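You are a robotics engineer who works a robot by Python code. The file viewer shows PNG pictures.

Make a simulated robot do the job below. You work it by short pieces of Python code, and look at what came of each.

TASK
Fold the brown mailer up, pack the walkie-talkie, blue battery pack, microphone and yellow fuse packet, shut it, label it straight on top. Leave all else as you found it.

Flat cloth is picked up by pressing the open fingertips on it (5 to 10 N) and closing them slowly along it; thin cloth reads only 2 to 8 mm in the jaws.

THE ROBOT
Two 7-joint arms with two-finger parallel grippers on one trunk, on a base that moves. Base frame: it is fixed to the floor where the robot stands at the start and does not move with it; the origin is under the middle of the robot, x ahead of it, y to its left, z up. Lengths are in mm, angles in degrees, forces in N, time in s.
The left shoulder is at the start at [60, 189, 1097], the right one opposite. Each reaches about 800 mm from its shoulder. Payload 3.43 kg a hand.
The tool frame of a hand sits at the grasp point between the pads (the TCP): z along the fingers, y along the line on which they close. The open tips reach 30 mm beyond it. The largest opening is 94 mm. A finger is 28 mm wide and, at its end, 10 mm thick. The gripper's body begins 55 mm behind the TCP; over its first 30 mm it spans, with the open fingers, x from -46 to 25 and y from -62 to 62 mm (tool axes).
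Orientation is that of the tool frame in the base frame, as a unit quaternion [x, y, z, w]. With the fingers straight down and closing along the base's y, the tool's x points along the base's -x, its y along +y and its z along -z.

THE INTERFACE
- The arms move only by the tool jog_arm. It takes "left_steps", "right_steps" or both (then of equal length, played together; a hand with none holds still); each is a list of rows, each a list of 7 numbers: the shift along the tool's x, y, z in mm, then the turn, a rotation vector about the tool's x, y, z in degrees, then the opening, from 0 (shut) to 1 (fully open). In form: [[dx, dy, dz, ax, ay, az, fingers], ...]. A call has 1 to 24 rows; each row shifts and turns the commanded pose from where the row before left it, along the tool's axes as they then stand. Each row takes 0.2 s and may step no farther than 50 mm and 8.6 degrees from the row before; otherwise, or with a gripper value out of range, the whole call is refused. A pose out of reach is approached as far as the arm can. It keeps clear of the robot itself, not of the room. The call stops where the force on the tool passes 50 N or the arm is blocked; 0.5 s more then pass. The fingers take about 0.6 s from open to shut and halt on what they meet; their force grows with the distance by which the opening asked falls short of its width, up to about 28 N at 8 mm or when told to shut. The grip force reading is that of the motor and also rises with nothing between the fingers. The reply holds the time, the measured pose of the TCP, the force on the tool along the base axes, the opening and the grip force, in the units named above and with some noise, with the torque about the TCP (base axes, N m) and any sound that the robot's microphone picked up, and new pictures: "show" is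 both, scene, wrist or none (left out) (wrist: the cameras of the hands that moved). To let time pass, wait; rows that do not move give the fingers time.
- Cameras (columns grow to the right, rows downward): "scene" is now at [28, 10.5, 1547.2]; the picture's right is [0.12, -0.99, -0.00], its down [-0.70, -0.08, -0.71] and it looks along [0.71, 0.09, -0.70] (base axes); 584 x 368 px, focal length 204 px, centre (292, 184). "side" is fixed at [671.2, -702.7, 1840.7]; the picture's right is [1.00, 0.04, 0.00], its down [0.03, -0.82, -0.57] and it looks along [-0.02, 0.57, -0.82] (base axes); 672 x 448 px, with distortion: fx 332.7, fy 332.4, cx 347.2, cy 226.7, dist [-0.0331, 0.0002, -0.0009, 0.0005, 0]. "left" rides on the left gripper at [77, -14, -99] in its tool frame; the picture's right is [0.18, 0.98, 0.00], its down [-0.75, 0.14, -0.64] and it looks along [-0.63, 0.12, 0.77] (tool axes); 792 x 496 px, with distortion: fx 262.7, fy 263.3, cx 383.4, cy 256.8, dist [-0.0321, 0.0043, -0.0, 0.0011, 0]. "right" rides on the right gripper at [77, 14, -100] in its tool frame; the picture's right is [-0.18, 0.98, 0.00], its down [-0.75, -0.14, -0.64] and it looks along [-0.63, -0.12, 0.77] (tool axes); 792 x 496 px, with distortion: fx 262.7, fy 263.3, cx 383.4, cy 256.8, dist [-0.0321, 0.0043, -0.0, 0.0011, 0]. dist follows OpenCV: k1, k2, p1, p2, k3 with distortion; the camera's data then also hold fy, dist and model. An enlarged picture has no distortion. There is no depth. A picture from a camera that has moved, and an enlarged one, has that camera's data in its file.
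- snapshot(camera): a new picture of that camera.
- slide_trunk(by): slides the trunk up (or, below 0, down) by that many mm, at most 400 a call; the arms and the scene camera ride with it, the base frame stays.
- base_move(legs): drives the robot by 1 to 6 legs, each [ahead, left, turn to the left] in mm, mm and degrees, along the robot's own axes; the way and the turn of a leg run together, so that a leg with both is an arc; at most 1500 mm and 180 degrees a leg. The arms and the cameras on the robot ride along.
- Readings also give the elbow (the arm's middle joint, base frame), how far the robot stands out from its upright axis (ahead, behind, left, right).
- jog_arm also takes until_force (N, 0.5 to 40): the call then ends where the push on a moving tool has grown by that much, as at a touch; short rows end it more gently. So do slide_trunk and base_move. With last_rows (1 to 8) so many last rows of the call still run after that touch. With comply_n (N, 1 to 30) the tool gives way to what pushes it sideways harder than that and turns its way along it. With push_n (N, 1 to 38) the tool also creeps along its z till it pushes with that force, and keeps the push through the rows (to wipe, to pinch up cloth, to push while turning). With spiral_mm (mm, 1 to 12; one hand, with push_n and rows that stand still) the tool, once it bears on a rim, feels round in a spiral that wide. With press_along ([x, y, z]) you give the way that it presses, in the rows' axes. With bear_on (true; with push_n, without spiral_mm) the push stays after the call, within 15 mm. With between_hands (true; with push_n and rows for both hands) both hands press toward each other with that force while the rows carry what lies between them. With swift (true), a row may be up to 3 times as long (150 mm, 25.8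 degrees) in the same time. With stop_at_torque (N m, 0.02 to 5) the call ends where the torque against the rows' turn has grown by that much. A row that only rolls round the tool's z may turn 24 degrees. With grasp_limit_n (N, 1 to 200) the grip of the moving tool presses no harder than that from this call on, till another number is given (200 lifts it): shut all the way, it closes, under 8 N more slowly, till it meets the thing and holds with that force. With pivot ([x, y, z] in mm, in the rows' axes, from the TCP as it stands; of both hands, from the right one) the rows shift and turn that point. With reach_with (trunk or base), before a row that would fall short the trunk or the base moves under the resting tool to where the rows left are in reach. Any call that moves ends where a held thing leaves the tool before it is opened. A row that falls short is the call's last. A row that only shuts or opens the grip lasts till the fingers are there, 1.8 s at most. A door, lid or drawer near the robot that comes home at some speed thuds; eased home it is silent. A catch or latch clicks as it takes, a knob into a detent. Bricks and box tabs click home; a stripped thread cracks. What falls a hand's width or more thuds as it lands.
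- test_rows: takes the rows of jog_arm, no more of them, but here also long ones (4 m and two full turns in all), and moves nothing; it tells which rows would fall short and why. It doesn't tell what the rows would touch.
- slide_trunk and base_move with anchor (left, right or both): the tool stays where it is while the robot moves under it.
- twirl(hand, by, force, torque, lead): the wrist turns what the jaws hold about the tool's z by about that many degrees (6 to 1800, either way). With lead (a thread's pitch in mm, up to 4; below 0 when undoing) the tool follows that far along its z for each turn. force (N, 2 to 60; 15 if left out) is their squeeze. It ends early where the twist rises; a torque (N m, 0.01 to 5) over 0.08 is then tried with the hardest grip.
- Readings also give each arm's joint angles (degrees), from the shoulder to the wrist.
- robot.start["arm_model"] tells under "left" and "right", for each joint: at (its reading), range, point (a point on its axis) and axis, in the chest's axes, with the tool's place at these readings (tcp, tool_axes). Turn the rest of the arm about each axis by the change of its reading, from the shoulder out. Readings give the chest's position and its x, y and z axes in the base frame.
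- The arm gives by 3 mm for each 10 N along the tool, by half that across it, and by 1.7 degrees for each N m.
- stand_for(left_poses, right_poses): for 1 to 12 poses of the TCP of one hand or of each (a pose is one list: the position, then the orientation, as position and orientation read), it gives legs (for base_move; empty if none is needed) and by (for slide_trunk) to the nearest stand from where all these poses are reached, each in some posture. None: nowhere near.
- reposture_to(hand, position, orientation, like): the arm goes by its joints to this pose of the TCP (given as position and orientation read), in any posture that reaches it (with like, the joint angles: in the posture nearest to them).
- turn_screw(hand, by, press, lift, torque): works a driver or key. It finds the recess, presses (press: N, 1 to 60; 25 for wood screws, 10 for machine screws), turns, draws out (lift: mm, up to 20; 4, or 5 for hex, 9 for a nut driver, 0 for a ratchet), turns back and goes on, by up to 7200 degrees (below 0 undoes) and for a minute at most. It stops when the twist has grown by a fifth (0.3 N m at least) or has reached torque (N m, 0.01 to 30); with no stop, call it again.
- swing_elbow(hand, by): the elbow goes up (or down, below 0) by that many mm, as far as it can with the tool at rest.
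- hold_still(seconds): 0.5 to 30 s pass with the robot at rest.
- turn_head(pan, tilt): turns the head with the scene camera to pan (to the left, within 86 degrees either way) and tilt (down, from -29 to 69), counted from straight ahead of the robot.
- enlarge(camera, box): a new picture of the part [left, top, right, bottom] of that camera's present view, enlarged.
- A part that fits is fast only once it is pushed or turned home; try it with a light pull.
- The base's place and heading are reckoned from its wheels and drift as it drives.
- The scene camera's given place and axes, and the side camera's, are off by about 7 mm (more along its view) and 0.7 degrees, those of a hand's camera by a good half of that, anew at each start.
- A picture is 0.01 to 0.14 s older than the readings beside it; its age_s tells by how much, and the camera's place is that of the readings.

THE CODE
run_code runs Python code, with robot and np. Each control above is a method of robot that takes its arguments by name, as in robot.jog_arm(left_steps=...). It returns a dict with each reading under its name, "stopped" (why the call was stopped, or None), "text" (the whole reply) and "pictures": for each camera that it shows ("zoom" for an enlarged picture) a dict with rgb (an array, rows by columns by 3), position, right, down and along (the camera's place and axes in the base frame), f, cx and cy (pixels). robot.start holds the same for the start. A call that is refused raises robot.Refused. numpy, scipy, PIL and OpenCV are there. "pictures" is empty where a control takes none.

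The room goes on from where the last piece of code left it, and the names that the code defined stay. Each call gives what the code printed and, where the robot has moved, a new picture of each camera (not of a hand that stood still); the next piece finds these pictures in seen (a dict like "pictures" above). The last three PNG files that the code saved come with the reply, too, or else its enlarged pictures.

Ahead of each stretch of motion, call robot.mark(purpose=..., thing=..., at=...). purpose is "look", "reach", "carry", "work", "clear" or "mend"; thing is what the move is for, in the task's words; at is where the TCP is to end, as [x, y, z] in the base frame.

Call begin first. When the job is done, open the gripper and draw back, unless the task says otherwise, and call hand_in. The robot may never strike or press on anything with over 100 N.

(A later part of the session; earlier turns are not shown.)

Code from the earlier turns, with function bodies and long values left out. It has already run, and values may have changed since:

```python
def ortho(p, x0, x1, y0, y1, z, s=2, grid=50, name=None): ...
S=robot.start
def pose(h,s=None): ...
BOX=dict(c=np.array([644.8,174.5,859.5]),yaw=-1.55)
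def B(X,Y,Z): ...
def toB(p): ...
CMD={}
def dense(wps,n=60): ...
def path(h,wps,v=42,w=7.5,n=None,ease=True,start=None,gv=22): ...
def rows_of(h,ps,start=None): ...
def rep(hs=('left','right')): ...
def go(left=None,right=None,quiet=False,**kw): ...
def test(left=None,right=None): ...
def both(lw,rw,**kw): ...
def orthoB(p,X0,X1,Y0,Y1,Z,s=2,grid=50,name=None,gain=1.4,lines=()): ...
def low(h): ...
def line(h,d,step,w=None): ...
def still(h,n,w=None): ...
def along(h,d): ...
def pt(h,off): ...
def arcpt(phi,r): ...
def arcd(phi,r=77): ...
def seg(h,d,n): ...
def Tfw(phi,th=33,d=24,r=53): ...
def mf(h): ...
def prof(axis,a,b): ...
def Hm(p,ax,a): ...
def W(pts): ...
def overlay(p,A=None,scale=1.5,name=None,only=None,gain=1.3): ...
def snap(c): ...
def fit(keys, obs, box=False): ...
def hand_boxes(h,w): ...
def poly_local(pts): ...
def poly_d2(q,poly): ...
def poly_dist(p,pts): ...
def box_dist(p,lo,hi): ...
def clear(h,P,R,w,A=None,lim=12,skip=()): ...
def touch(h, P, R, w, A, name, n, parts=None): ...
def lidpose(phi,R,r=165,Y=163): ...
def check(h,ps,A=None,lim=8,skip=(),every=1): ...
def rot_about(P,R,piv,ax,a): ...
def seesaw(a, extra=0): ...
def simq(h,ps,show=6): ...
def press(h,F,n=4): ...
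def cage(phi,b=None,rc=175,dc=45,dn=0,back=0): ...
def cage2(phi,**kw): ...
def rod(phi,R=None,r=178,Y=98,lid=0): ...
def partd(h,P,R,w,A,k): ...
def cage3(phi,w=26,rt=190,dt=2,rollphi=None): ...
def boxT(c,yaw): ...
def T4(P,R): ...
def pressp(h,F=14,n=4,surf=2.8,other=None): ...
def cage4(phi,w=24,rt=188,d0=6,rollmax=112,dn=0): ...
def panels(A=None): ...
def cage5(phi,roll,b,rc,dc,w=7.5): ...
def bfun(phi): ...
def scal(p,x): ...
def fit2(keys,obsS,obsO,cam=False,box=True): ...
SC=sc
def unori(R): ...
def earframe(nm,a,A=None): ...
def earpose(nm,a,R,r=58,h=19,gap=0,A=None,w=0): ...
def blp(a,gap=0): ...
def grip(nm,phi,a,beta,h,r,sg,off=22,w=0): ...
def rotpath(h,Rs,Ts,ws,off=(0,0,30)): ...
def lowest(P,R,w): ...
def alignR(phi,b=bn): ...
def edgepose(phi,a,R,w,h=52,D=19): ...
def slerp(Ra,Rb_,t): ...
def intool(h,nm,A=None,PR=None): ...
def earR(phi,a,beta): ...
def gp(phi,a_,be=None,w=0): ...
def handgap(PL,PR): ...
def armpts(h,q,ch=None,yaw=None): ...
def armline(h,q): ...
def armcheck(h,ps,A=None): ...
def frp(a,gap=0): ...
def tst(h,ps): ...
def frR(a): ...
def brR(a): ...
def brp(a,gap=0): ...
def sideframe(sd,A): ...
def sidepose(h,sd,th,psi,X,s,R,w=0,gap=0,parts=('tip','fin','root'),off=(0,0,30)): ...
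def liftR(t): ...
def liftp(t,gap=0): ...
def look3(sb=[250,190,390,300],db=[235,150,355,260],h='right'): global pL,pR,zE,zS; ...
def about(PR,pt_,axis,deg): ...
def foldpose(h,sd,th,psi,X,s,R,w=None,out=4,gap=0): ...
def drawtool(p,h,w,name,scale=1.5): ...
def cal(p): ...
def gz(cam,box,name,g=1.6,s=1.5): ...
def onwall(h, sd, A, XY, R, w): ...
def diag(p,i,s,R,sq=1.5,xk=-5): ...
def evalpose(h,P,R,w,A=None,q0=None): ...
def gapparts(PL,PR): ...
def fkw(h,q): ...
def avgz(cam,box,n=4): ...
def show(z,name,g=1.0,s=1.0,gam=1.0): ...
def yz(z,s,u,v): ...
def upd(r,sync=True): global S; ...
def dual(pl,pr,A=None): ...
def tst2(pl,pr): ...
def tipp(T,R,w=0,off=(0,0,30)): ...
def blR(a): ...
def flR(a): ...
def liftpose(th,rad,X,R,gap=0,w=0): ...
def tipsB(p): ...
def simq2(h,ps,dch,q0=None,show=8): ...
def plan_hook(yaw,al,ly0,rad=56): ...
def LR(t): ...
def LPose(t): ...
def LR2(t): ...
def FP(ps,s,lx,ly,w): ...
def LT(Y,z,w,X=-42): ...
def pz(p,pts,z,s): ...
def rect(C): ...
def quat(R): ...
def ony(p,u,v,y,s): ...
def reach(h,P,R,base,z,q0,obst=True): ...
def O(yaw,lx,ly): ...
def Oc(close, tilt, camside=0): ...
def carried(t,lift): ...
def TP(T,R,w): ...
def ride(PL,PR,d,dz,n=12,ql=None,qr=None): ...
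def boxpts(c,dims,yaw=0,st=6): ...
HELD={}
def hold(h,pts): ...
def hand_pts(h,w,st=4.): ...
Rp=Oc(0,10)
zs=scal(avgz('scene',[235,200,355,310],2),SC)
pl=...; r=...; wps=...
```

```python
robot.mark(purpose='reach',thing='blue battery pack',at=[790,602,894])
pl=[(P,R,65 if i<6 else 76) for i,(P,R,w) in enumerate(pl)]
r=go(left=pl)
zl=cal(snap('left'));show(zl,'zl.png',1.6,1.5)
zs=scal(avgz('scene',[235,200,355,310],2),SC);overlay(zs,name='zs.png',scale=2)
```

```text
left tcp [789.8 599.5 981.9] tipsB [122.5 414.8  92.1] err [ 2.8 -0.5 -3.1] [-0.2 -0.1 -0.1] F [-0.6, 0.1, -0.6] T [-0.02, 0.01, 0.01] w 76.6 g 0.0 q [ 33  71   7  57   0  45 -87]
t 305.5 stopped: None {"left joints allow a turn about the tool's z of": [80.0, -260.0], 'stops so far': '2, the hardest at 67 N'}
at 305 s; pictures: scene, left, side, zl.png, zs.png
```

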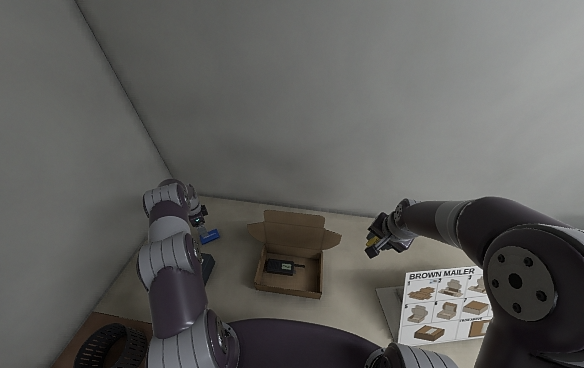

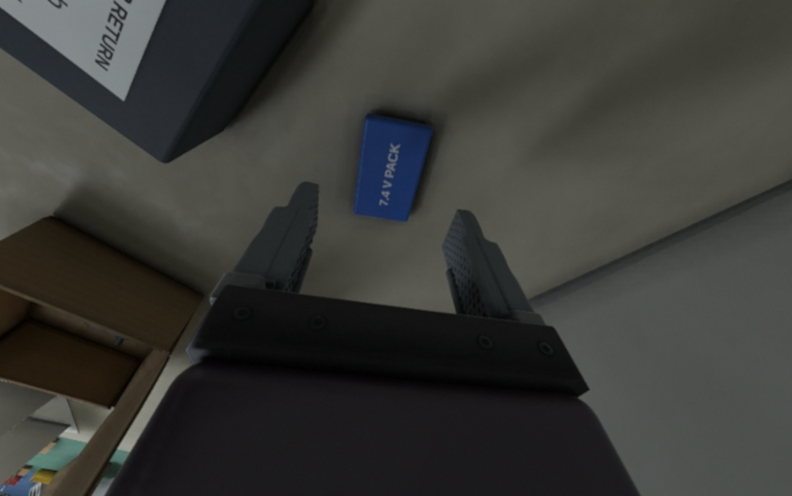

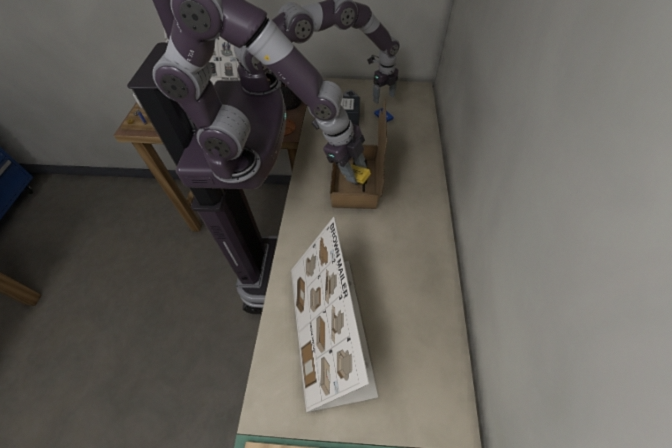

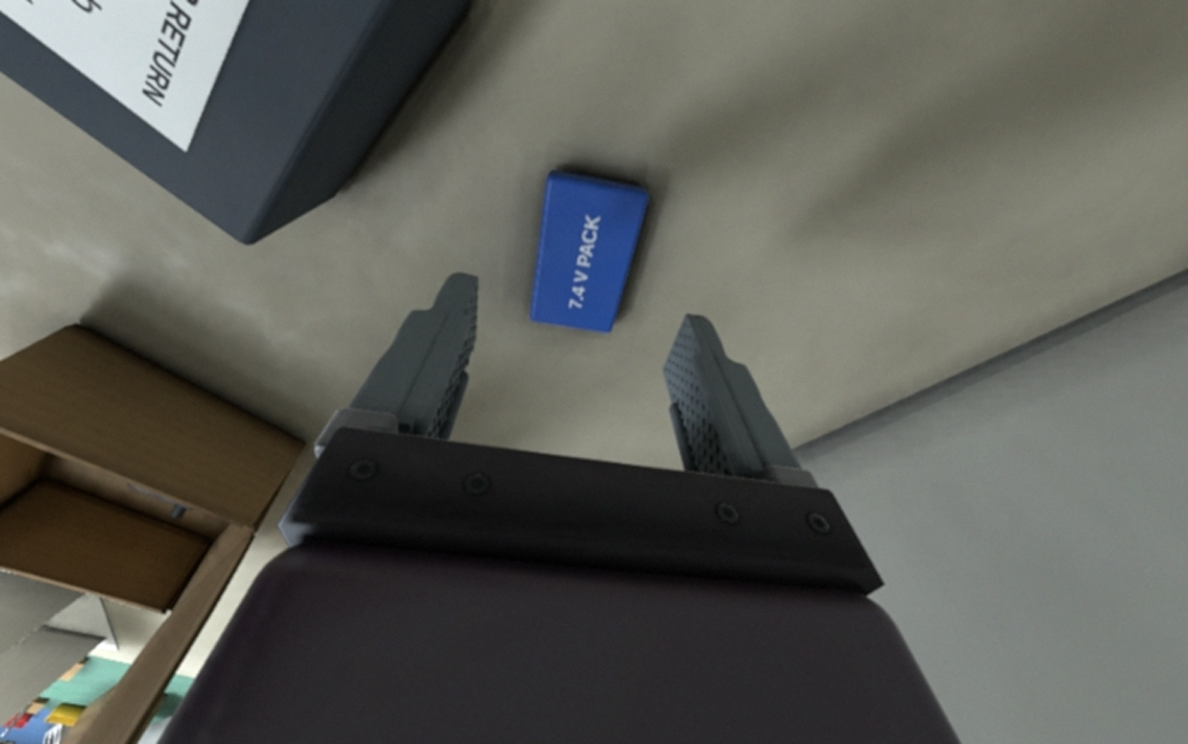

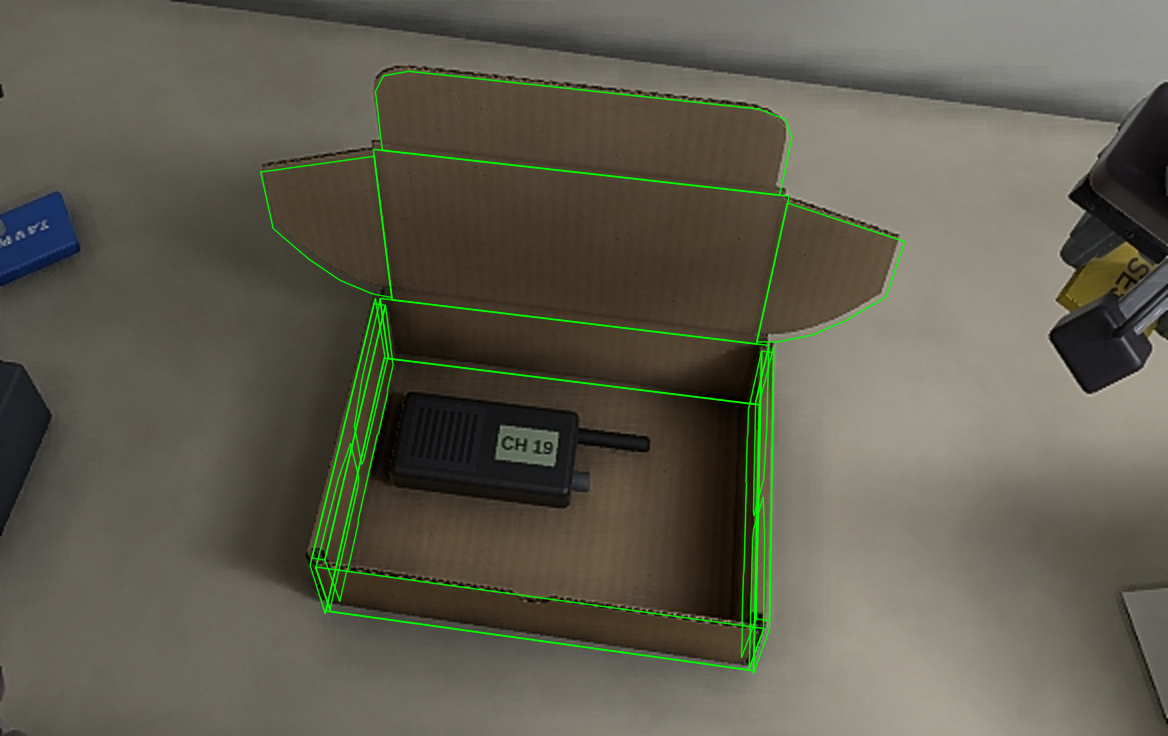

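```python
c,a,b,ya,yb=rect(pz(zl,[(547,176),(649,193),(611,333),(531,320)],876,1.5));print(c,a,b,ya,yb)
print('disp',pz(zl,[(248,243)],935,1.5).round(1),pz(zl,[(338,194)],860,1.5).round(1),'label corner',pz(zl,[(185,151)],935.5,1.5).round(1))
print('box corner',[toB(p).round(1) for p in pz(zl,[(75,324),(307,444)],860,1.5)])
print('walkie',[toB(p).round(1) for p in pz(zs,[(405,393),(578,411),(570,488),(390,470)],887,2)],[toB(p).round(1) for p in pz(zs,[(650,444),(590,481)],876,2)])
Rb=Oc((ya+yb+90)/2,0);T=np.r_[c[:2],866.5]-[2,0,0]
pl=path('left',[TP(T,Rb,76)],v=30);check('left',pl,lim=30)
if np.linalg.norm(c[:2]-[790,602])<10:
    r=go(left=pl);print(low('left'))
    zl=cal(snap('left'));show(zl,'zl.png',1.6,1.5)
```

```text
[796.  596.3 876. ] 49.6 80.7 36.7 -53.5
disp [[681.5 525.9 935. ]] [[681.6 523.8 860. ]] label corner [[655.1 544.1 935.5]]
box corner [array([-80.5, 124.9,   0.2]), array([ 85.4, 123. ,   0.2])]
walkie [array([ 46.7, 104.8,  27.2]), array([49.3, -9.1, 27.2]), array([-0.5, -9.8, 27.2]), array([ -3.9, 103.8,  27.2])] [array([ 38.6, -57.5,  16.2]), array([  9.9, -21.5,  16.2])]
left 5 rows; near: {'table': (6.5, 'tip+', 4)}
left tcp [795.4 594.6 895.1] tipsB [128.  410.    5.3] err [ 1.4 -1.7 -1.4] [-0.1  0.2 -0.1] F [0.1, -0.4, 0.1] T [0.0, -0.03, 0.01] w 76.6 g 0.1 q [ 32  88   5  43   0  44 -86]
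t 306.9 stopped: None {"left joints allow a turn about the tool's z of": [80.0, -250.0], 'stops so far': '2, the hardest at 67 N'}
864.9579752407868
at 307 s; pictures: scene, left, side, zl.png
```

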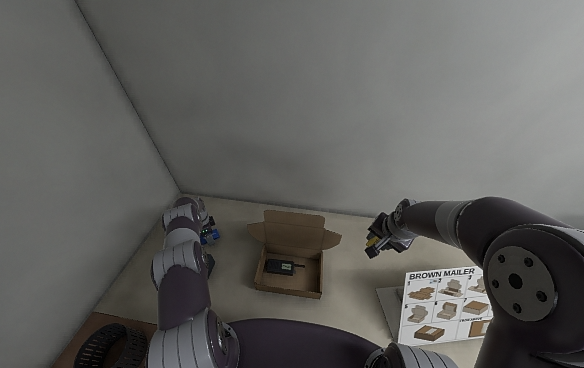

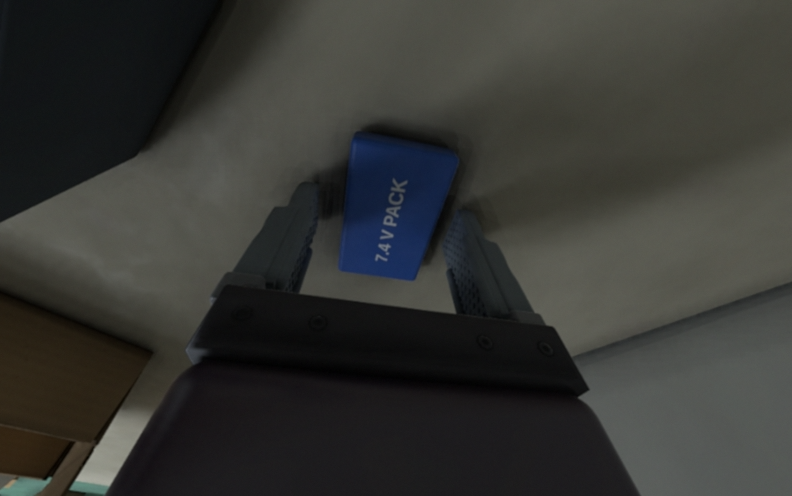

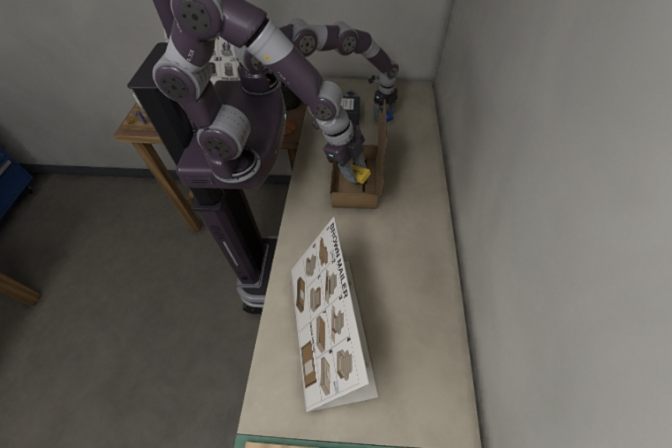

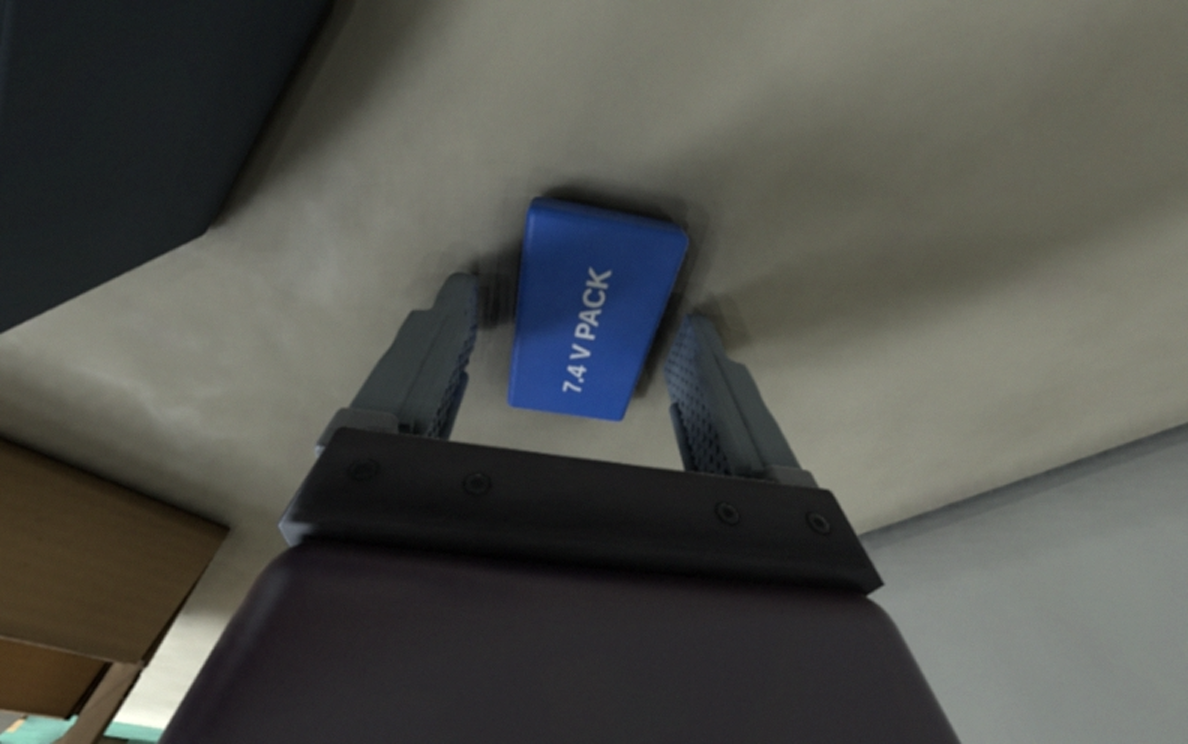

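```python
r=go(left=still('left',1,36))
zl=cal(snap('left'));show(zl,'zl.png',1.6,1.5)
P,R=pose('left')
hold('left',boxpts((P[0],P[1]+0.5,868.5),(50,83,17),36.6))
Rp=Oc(90,0)
wps=[TP((790,588,930),Rb,36),TP(B(50,330,135),slerp(Rb,Rp,0.2),36),TP(B(-15,190,150),slerp(Rb,Rp,0.55),36),TP(B(-20,0,140),slerp(Rb,Rp,0.95),36),TP(B(-19,-64,100),Rp,36),TP(B(-19,-68,20),Rp,36)]
pl=path('left',wps,v=44);check('left',pl[1:],lim=30);simq('left',pl,show=10);armcheck('left',pl);print(tst('left',pl))
```

```text
left tcp [796.8 594.5 894.7] tipsB [129.4 409.9   4.9] err [ 2.8 -1.8 -1.8] [-0.1  0.2 -0.1] F [-0.3, -0.2, -0.4] T [-0.02, -0.01, -0.03] w 51.1 g 27.9 q [ 32  88   4  43   0  45 -86]
t 307.7 stopped: None {'left_mean force': [-0.04, 0.0, 0.16], 'right_mean force': [-0.28, 0.16, -0.16], "left joints allow a turn about the tool's z of": [80.0, -250.0], 'stops so far': '2, the hardest at 67 N'}
left 17 rows; near: {'pr': (19.8, 'fin-', 16), 'ir': (19.7, 'fin-', 16), 'f': (19.4, 'held', 16), 'fr': (24.3, 'fin-', 16), 'br': (26.2, 'fin-', 16), 'sr': (26.2, 'body', 16), 'base': (12.4, 'held', 16), 'table': (15.0, 'held', 16)}
    0 [ 32  83   6  47   0  43 -86   0]
    2 [ 31  65  12  65   0  37 -82   0]
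    4 [ 29  46  19  87   0  27 -73   0]
    6 [ 22  35  25 101   0  18 -56   0]
    8 [ 11  28  29 112   0  11 -35   0]
    9 [  3  27  30 113   0   9 -23   0]
    11 [-12  28  30 112   0  10   2   0]
    13 [-26  34  29 106   0  12  24   0]
    15 [-33  46  29  96   0  10  33   0]
    17 [-33  55  29  89   0   7  33   0]
    max step [ 7.9 10.6  4.1 11.3  0.   5.6 12.6] max err 0.0
  arm to sign, lid, other arm; hand gap [250.  59. 121. 118.] [17 17 15 14]
every row is in reach
at 308 s; pictures: scene, left, side, zl.png
```

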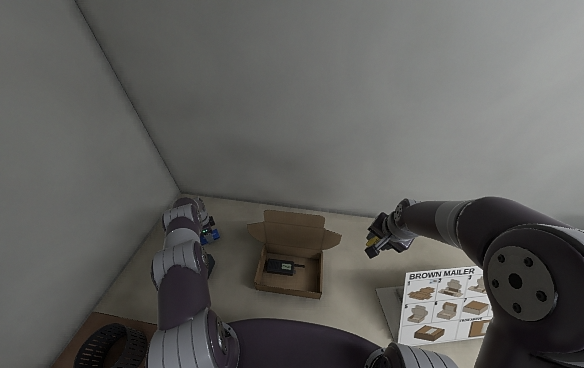

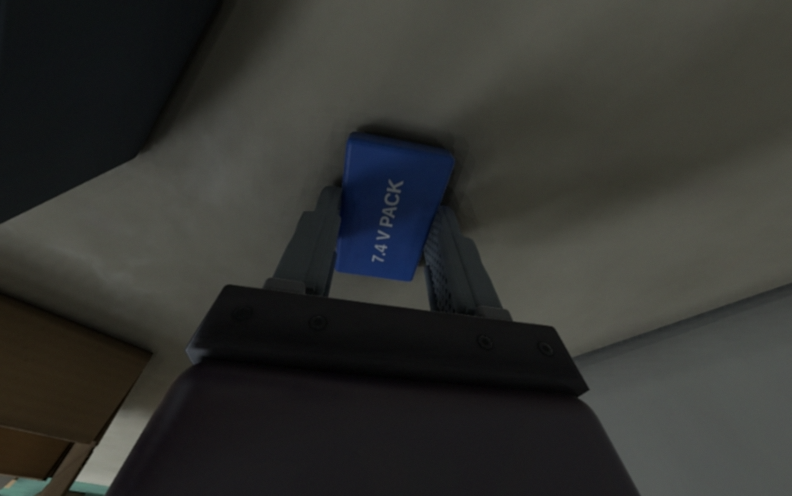

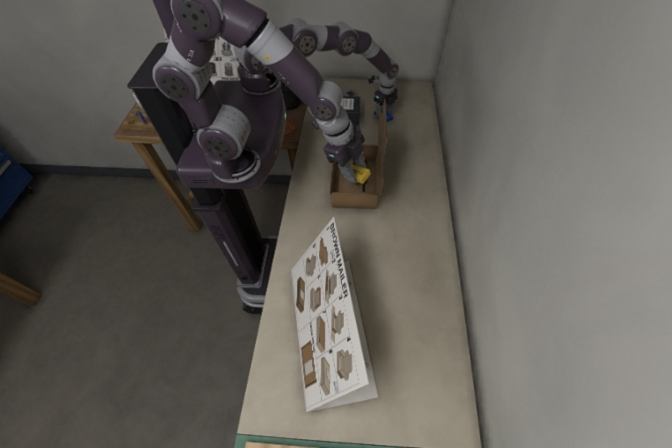

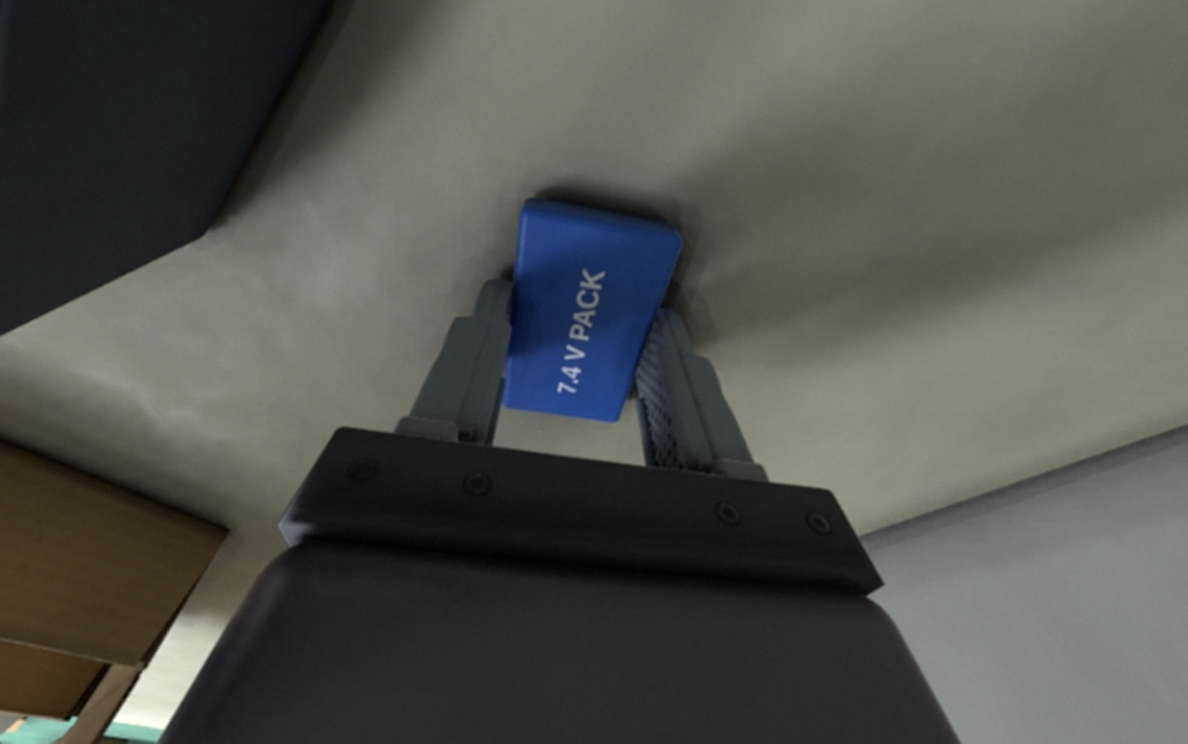

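```python
robot.mark(purpose='carry',thing='blue battery pack',at=TP(B(-19,-68,8),Rp,36)[0].round().tolist())
wps[-1]=TP(B(-20,-67,30),Rp,36)
r=go(left=path('left',wps,v=44))
zs=scal(avgz('scene',[235,200,355,310],2),SC);overlay(zs,name='zs.png',scale=2)
zl=cal(snap('left'));overlay(zl,name='zl.png',scale=1.6,gain=1.9)
```

```text
left tcp [648.8 114.5 920.3] tipsB [-18.5 -70.   30.5] err [ 1.5 -3.1  0.5] [ 0.2  0.  -0.2] F [-0.2, 0.6, -1.6] T [-0.02, -0.01, -0.01] w 51.1 g 28.0 q [-33  54  28  91  -1   7  34]
t 312.3 stopped: None {"left joints allow a turn about the tool's z of": [200.0, -140.0], 'stops so far': '2, the hardest at 67 N'}
at 312 s; pictures: scene, left, side, zs.png, zl.png
```

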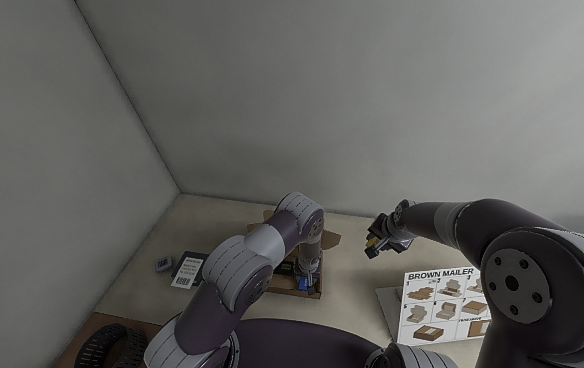

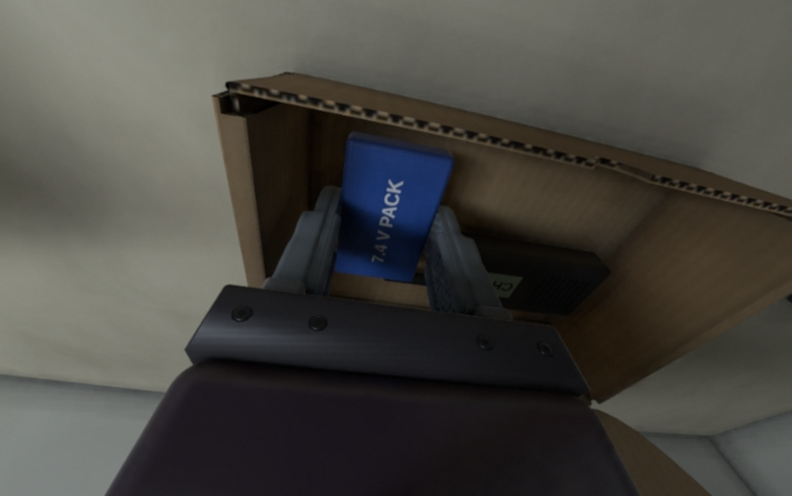

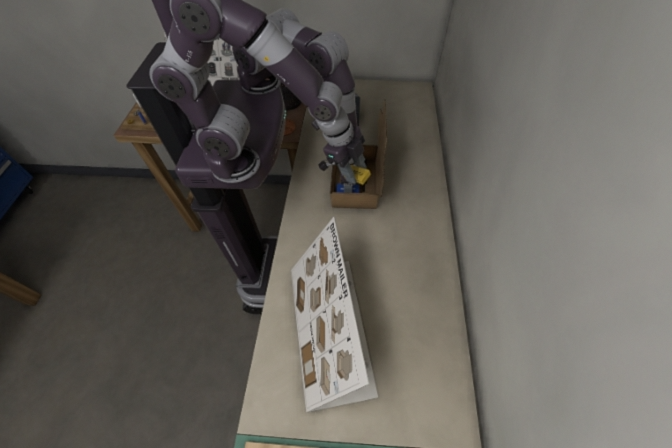

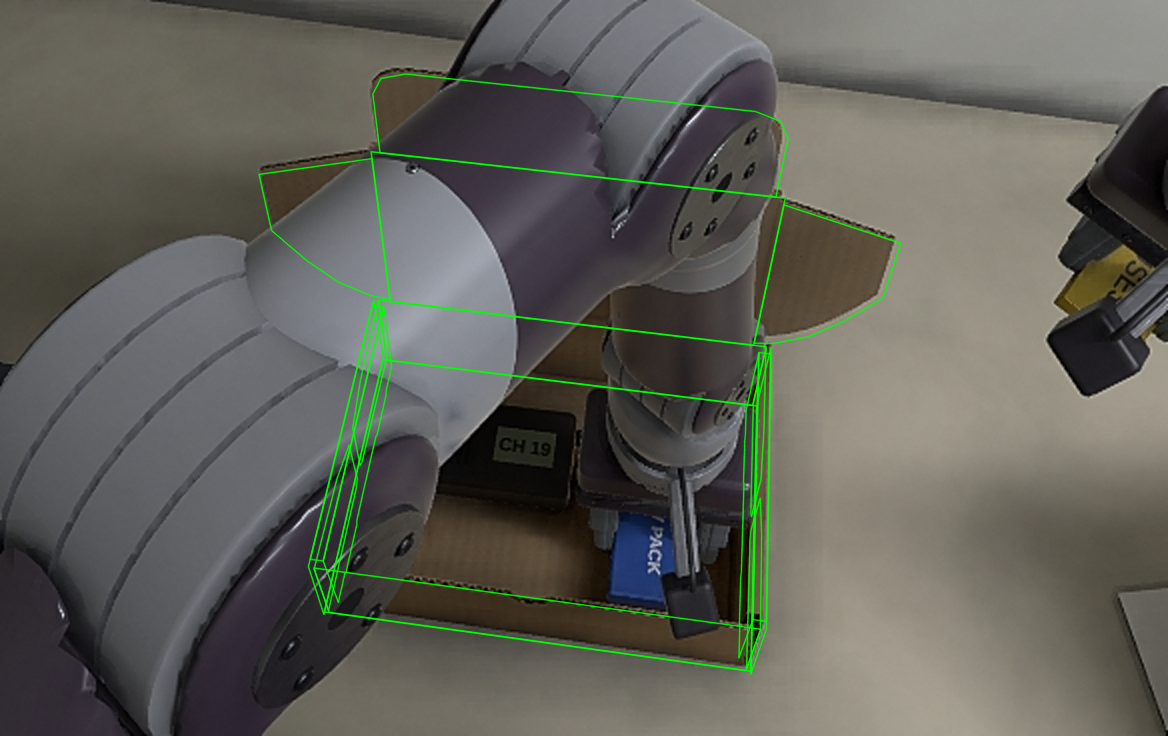

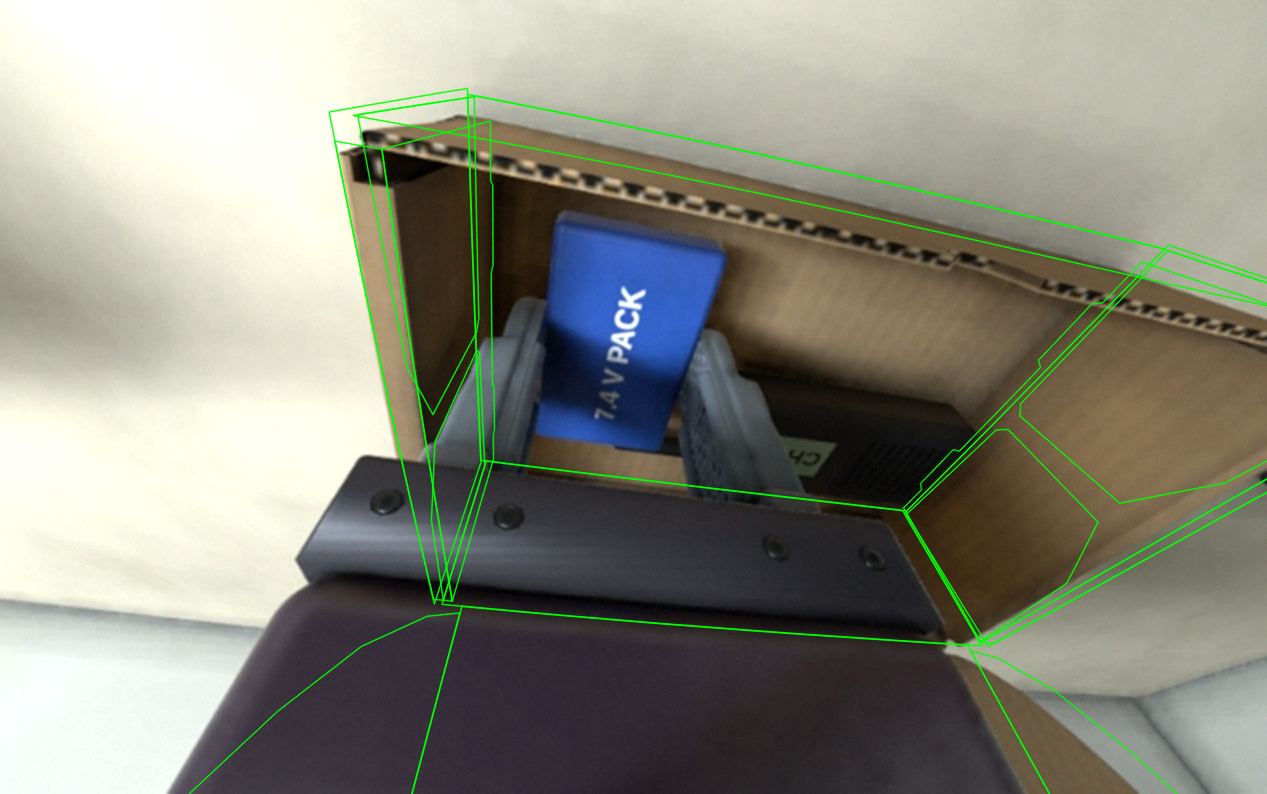

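```python
f=lambda pts,z:[toB(p).round(1)[:2].tolist() for p in pz(zl,pts,859.8+z,1.6)]
print('cam',toB(zl['position']))
print('front bottom',f([(460,116),(700,165),(950,232)],0))
for z in(77,80,83):print(z,'front top',f([(365,136),(800,228),(1260,332)],z),'right top outer',f([(341,152),(395,457)],z),'inner',f([(388,185),(422,450)],z),'BL',f([(950,645),(1260,465)],z))
print('right inner bottom',f([(493,180),(490,330)],3),'left inner bottom',f([(1060,310),(975,415)],3))
print('battery',f([(556,222),(726,258),(660,449),(535,432)],30.5-5+17))
print('walkie',f([(755,372),(950,405)],4),f([(617,447)],16))
```

```text
cam [-95.9 -85.  158.9]
front bottom [[-75.2, -131.5], [-74.7, -52.9], [-70.8, 44.3]]
77 front top [[-79.9, -124.9], [-78.3, -46.9], [-77.1, 67.1]] right top outer [[-76.8, -129.5], [-0.4, -131.9]] inner [[-72.7, -122.2], [-4.7, -123.8]] BL [[91.2, 116.2], [-41.4, 119.7]]
80 front top [[-80.5, -123.5], [-78.9, -48.3], [-77.8, 61.5]] right top outer [[-77.5, -127.9], [-3.9, -130.1]] inner [[-73.6, -120.9], [-8.1, -122.4]] BL [[84.4, 108.8], [-43.4, 112.2]]
83 front top [[-81.0, -122.0], [-79.6, -49.7], [-78.5, 55.9]] right top outer [[-78.2, -126.3], [-7.4, -128.4]] inner [[-74.4, -119.5], [-11.4, -121.0]] BL [[77.5, 101.4], [-45.4, 104.7]]
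right inner bottom [[-59.0, -120.4], [-1.3, -121.9]] left inner bottom [[-52.5, 108.0], [4.1, 113.2]]
battery [[-61.0, -95.0], [-59.6, -47.6], [16.3, -47.6], [15.9, -96.3]]
walkie [[-1.2, -5.1], [0.1, 95.2]] [[44.1, -59.6]]
at 312 s; pictures: none, as the robot has not moved
```

```python
r=go(left=path('left',[(CMD['left'][0]+[4,0,-22],Rp,36)],v=10,ease=False))
if not r['stopped'] and abs(S['left_contact_force'][2])<15:
    robot.mark(purpose='clear',thing='blue battery pack',at=(CMD['left'][0]+[0,0,100]).round().tolist())
    r=go(left=still('left',1,59),quiet=True);HELD['left']=None
    Rm=Oc(126,0)
    wps=[TP(B(-17,-66,70),Rp,59),TP(B(-20,-30,130),Rp,59),TP(B(-28,150,150),slerp(Rp,Rm,0.3),59),TP(B(-36,400,150),slerp(Rp,Rm,0.8),59),TP((629,725,975),Rm,59)]
    pl=path('left',wps,v=46);pl=[(P,R,59 if i<6 else 88) for i,(P,R,w) in enumerate(pl)]
    check('left',pl,lim=40);simq('left',pl);armcheck('left',pl);print(tst('left',pl));rep(['left'])
zs=scal(avgz('scene',[135,235,225,300],4),SC);show(zs,'zs.png',1.5,2)
```

```text
left tcp [653.3 115.9 897.2] tipsB [-14.1 -68.6   7.4] err [ 2.  -1.7 -0.6] [ 0.2  0.1 -0.2] F [-0.1, -0.4, -0.5] T [-0.04, 0.01, 0.03] w 51.1 g 27.6 q [-33  58  28  87  -2   7  34]
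t 313.4 stopped: None {"left joints allow a turn about the tool's z of": [200.0, -140.0], 'stops so far': '2, the hardest at 67 N'}
left 17 rows; near: {'base': (23.6, 'tip-', 0), 'table': (26.2, 'tip-', 0), 'fr': (14.1, 'fin-', 0), 'br': (15.8, 'fin-', 0), 'sr': (17.0, 'fin-', 0), 'pr': (9.5, 'fin-', 0), 'ir': (9.5, 'fin-', 0)}
    0 [-33  54  28  90   0   7  32   0]
    3 [-25  34  28 107   0  11  26   0]
    6 [ -1  27  30 115   0   7  10   0]
    10 [ 32  32  26 107   0  15 -10   0]
    13 [ 48  45  19  89   0  27 -17   0]
    16 [ 56  62  10  68   0  40 -20   0]
    max step [8.9 8.  3.3 8.7 0.  4.9 6. ] max err 0.0
  arm to sign, lid, other arm; hand gap [251.  56. 123. 127.] [0 0 1 2]
every row is in reach
left tcp [652.9 116.1 897.5] tipsB [-14.5 -68.4   7.7] err [ 1.6 -1.5 -0.3] [0.2 0.1 0.3] F [1.3, 0.3, -0.5] T [-0.01, -0.05, 0.0] w 59.5 g 0.0 q [-33  58  28  87  -1   7  34]
t 313.9 stopped: None {'left_mean force': [-0.06, 0.25, -0.43], 'right_mean force': [-0.03, -0.24, -0.22], "left joints allow a turn about the tool's z of": [200.0, -140.0], 'stops so far': '2, the hardest at 67 N'}
at 314 s; pictures: scene, left, side, zs.png
```

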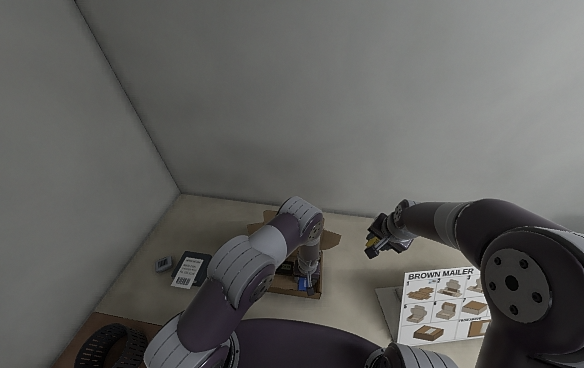

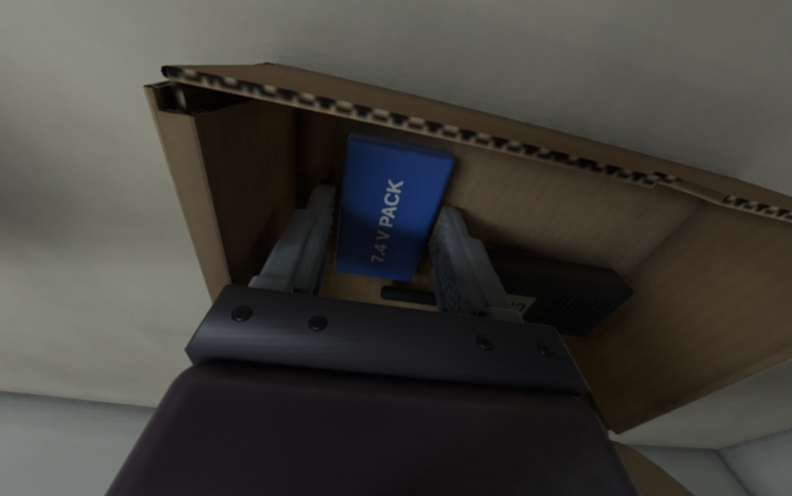

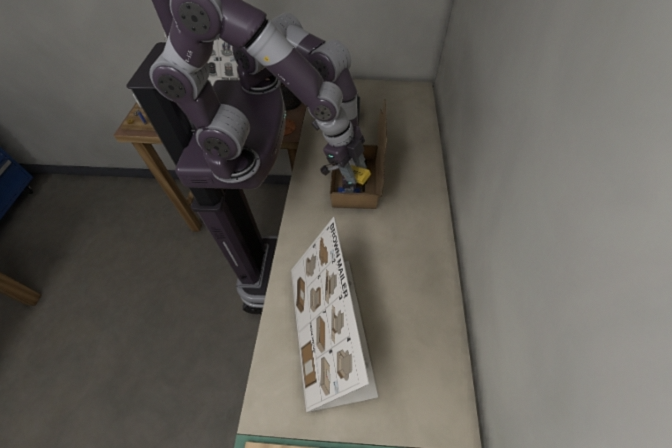

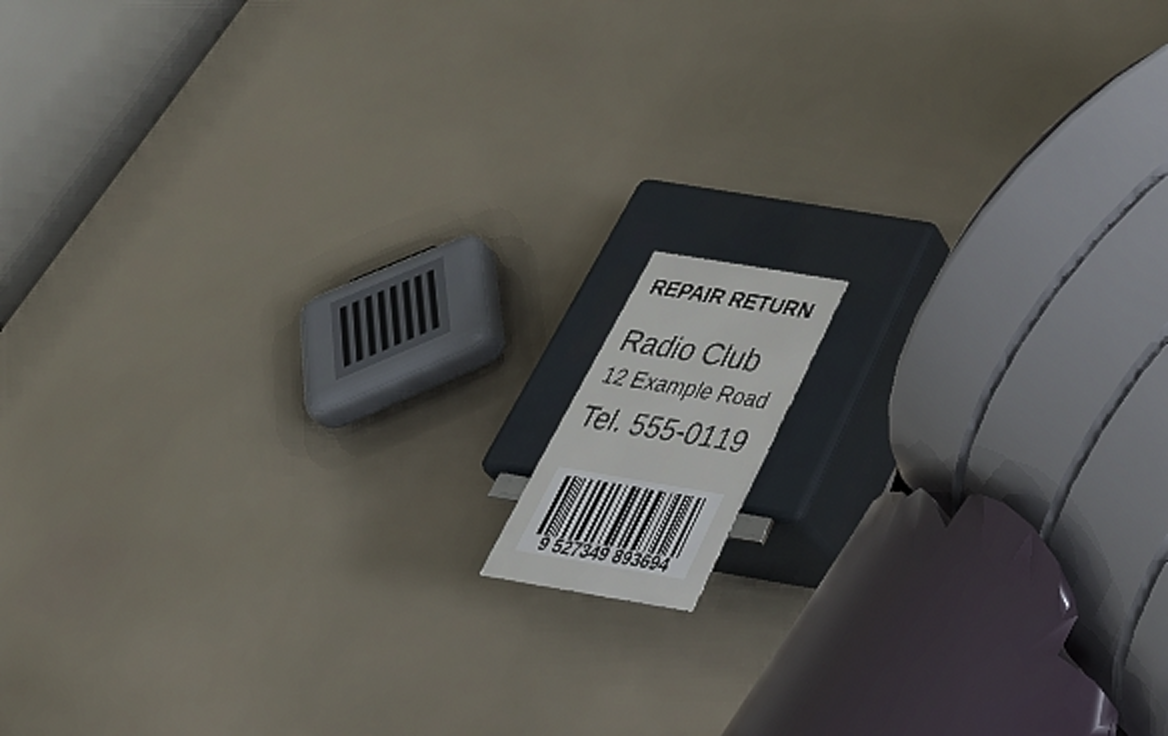

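```python
print('grille',rect(pz(zs,[(331,301),(441,255),(450,328),(336,380)],883,2)))
print('wall',pz(zs,[(245,0),(0,333)],860,2).round())
print('label',pz(zs,[(654,251),(848,281),(693,611),(481,574)],935.5,2).round(1))
print('disp',pz(zs,[(643,180),(936,222),(484,465),(805,520)],935,2).round(1))
robot.mark(purpose='reach',thing='microphone',at=[629,730,894])
r=go(left=pl)
zl=cal(snap('left'));show(zl,'zl.png',1.6,1.5)
zs=scal(avgz('scene',[235,200,355,310],2),SC);overlay(zs,name='zs.png',scale=2)
```

```text
grille (array([640.3, 736.9, 883. ]), np.float64(39.0), np.float64(33.7), np.float64(-53.2), np.float64(-144.6))
wall [[772. 894. 860.]
 [623. 898. 860.]]
label [[655.9 619.5 935.5]
 [654.1 544.4 935.5]
 [540.5 546.4 935.5]
 [542.5 621.4 935.5]]
disp [[681.9 637.5 935. ]
 [680.1 522.2 935. ]
 [576.  639.8 935. ]
 [572.7 523.1 935. ]]
left tcp [ 630.3  725.9 1008.1] tipsB [-36.9 541.3 118.3] err [1.3 0.9 3.1] [-0.1 -0.1  0. ] F [-1.0, -0.2, 0.2] T [0.01, 0.03, 0.03] w 88.4 g 0.1 q [ 56  60  13  67   0  40 -20]
t 318.5 stopped: None {"left joints allow a turn about the tool's z of": [150.0, -190.0], 'stops so far': '2, the hardest at 67 N'}
at 318 s; pictures: scene, left, side, zl.png, zs.png
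```

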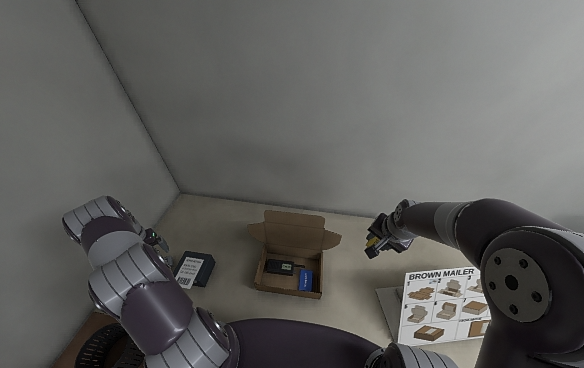

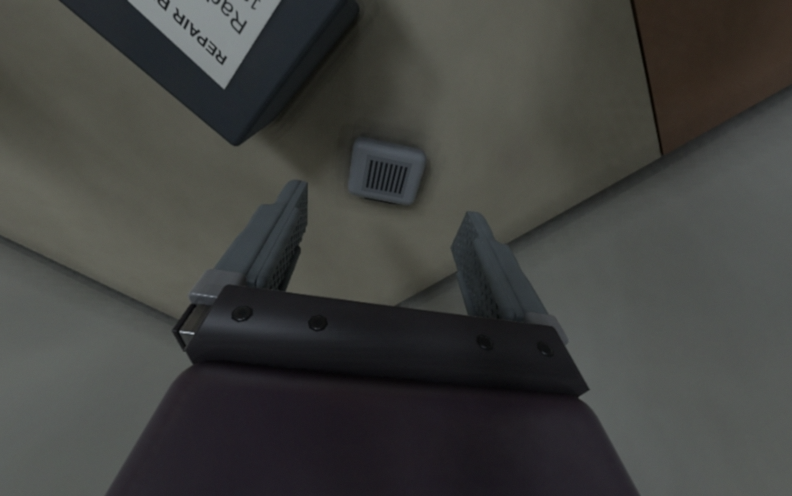

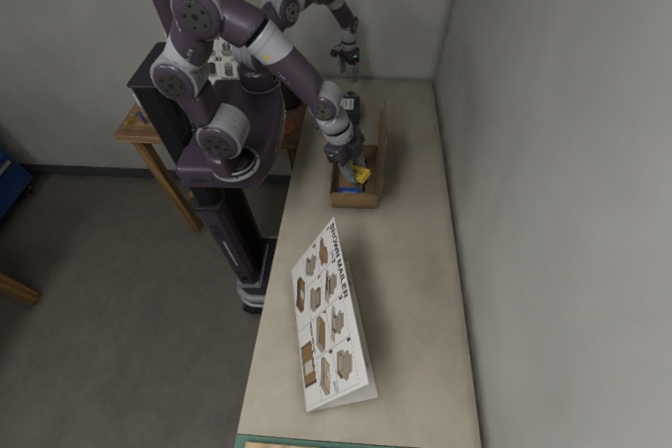

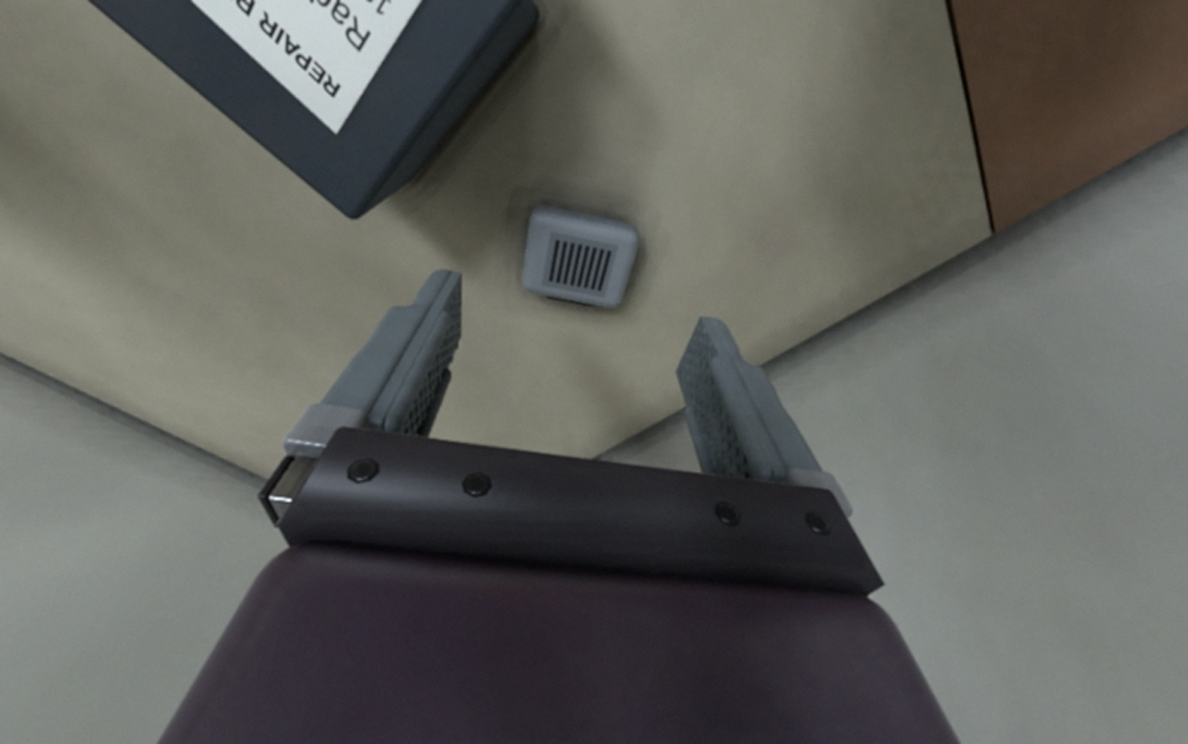

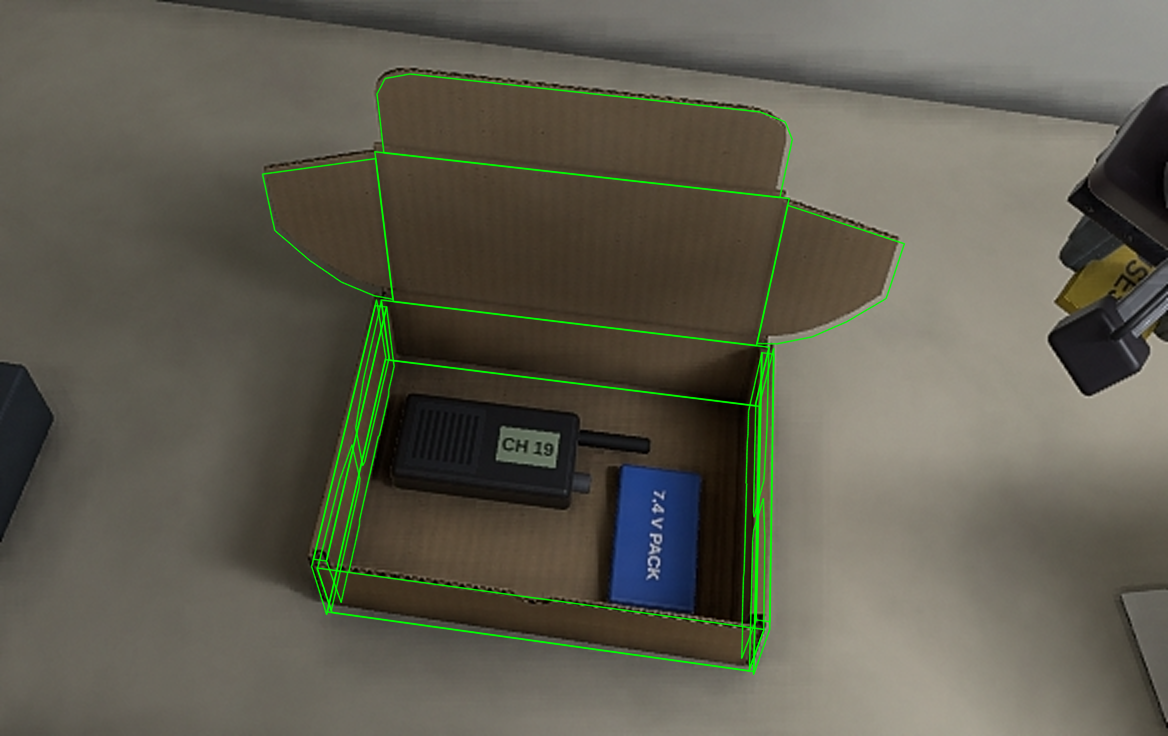

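```python
zm=cal(avgz('left',[335,125,440,215],4));im=ortho(zm,580,700,670,790,875,s=8,grid=10,name='mic.png')
print(rect(pz(zl,[(549,232),(618,244),(604,297),(543,286)],883,1.5)))
print('label corner',pz(zl,[(336,133)],935.5,1.5).round(1),'disp',pz(zl,[(354,217),(538,12)],935,1.5).round(1))
```

```text
(array([642.7, 738.3, 883. ]), np.float64(39.2), np.float64(33.7), np.float64(126.0), np.float64(36.4))
label corner [[656.8 620.1 935.5]] disp [[681.3 639.7 935. ]
 [577.3 650.6 935. ]]
at 318 s; pictures: mic.png
```

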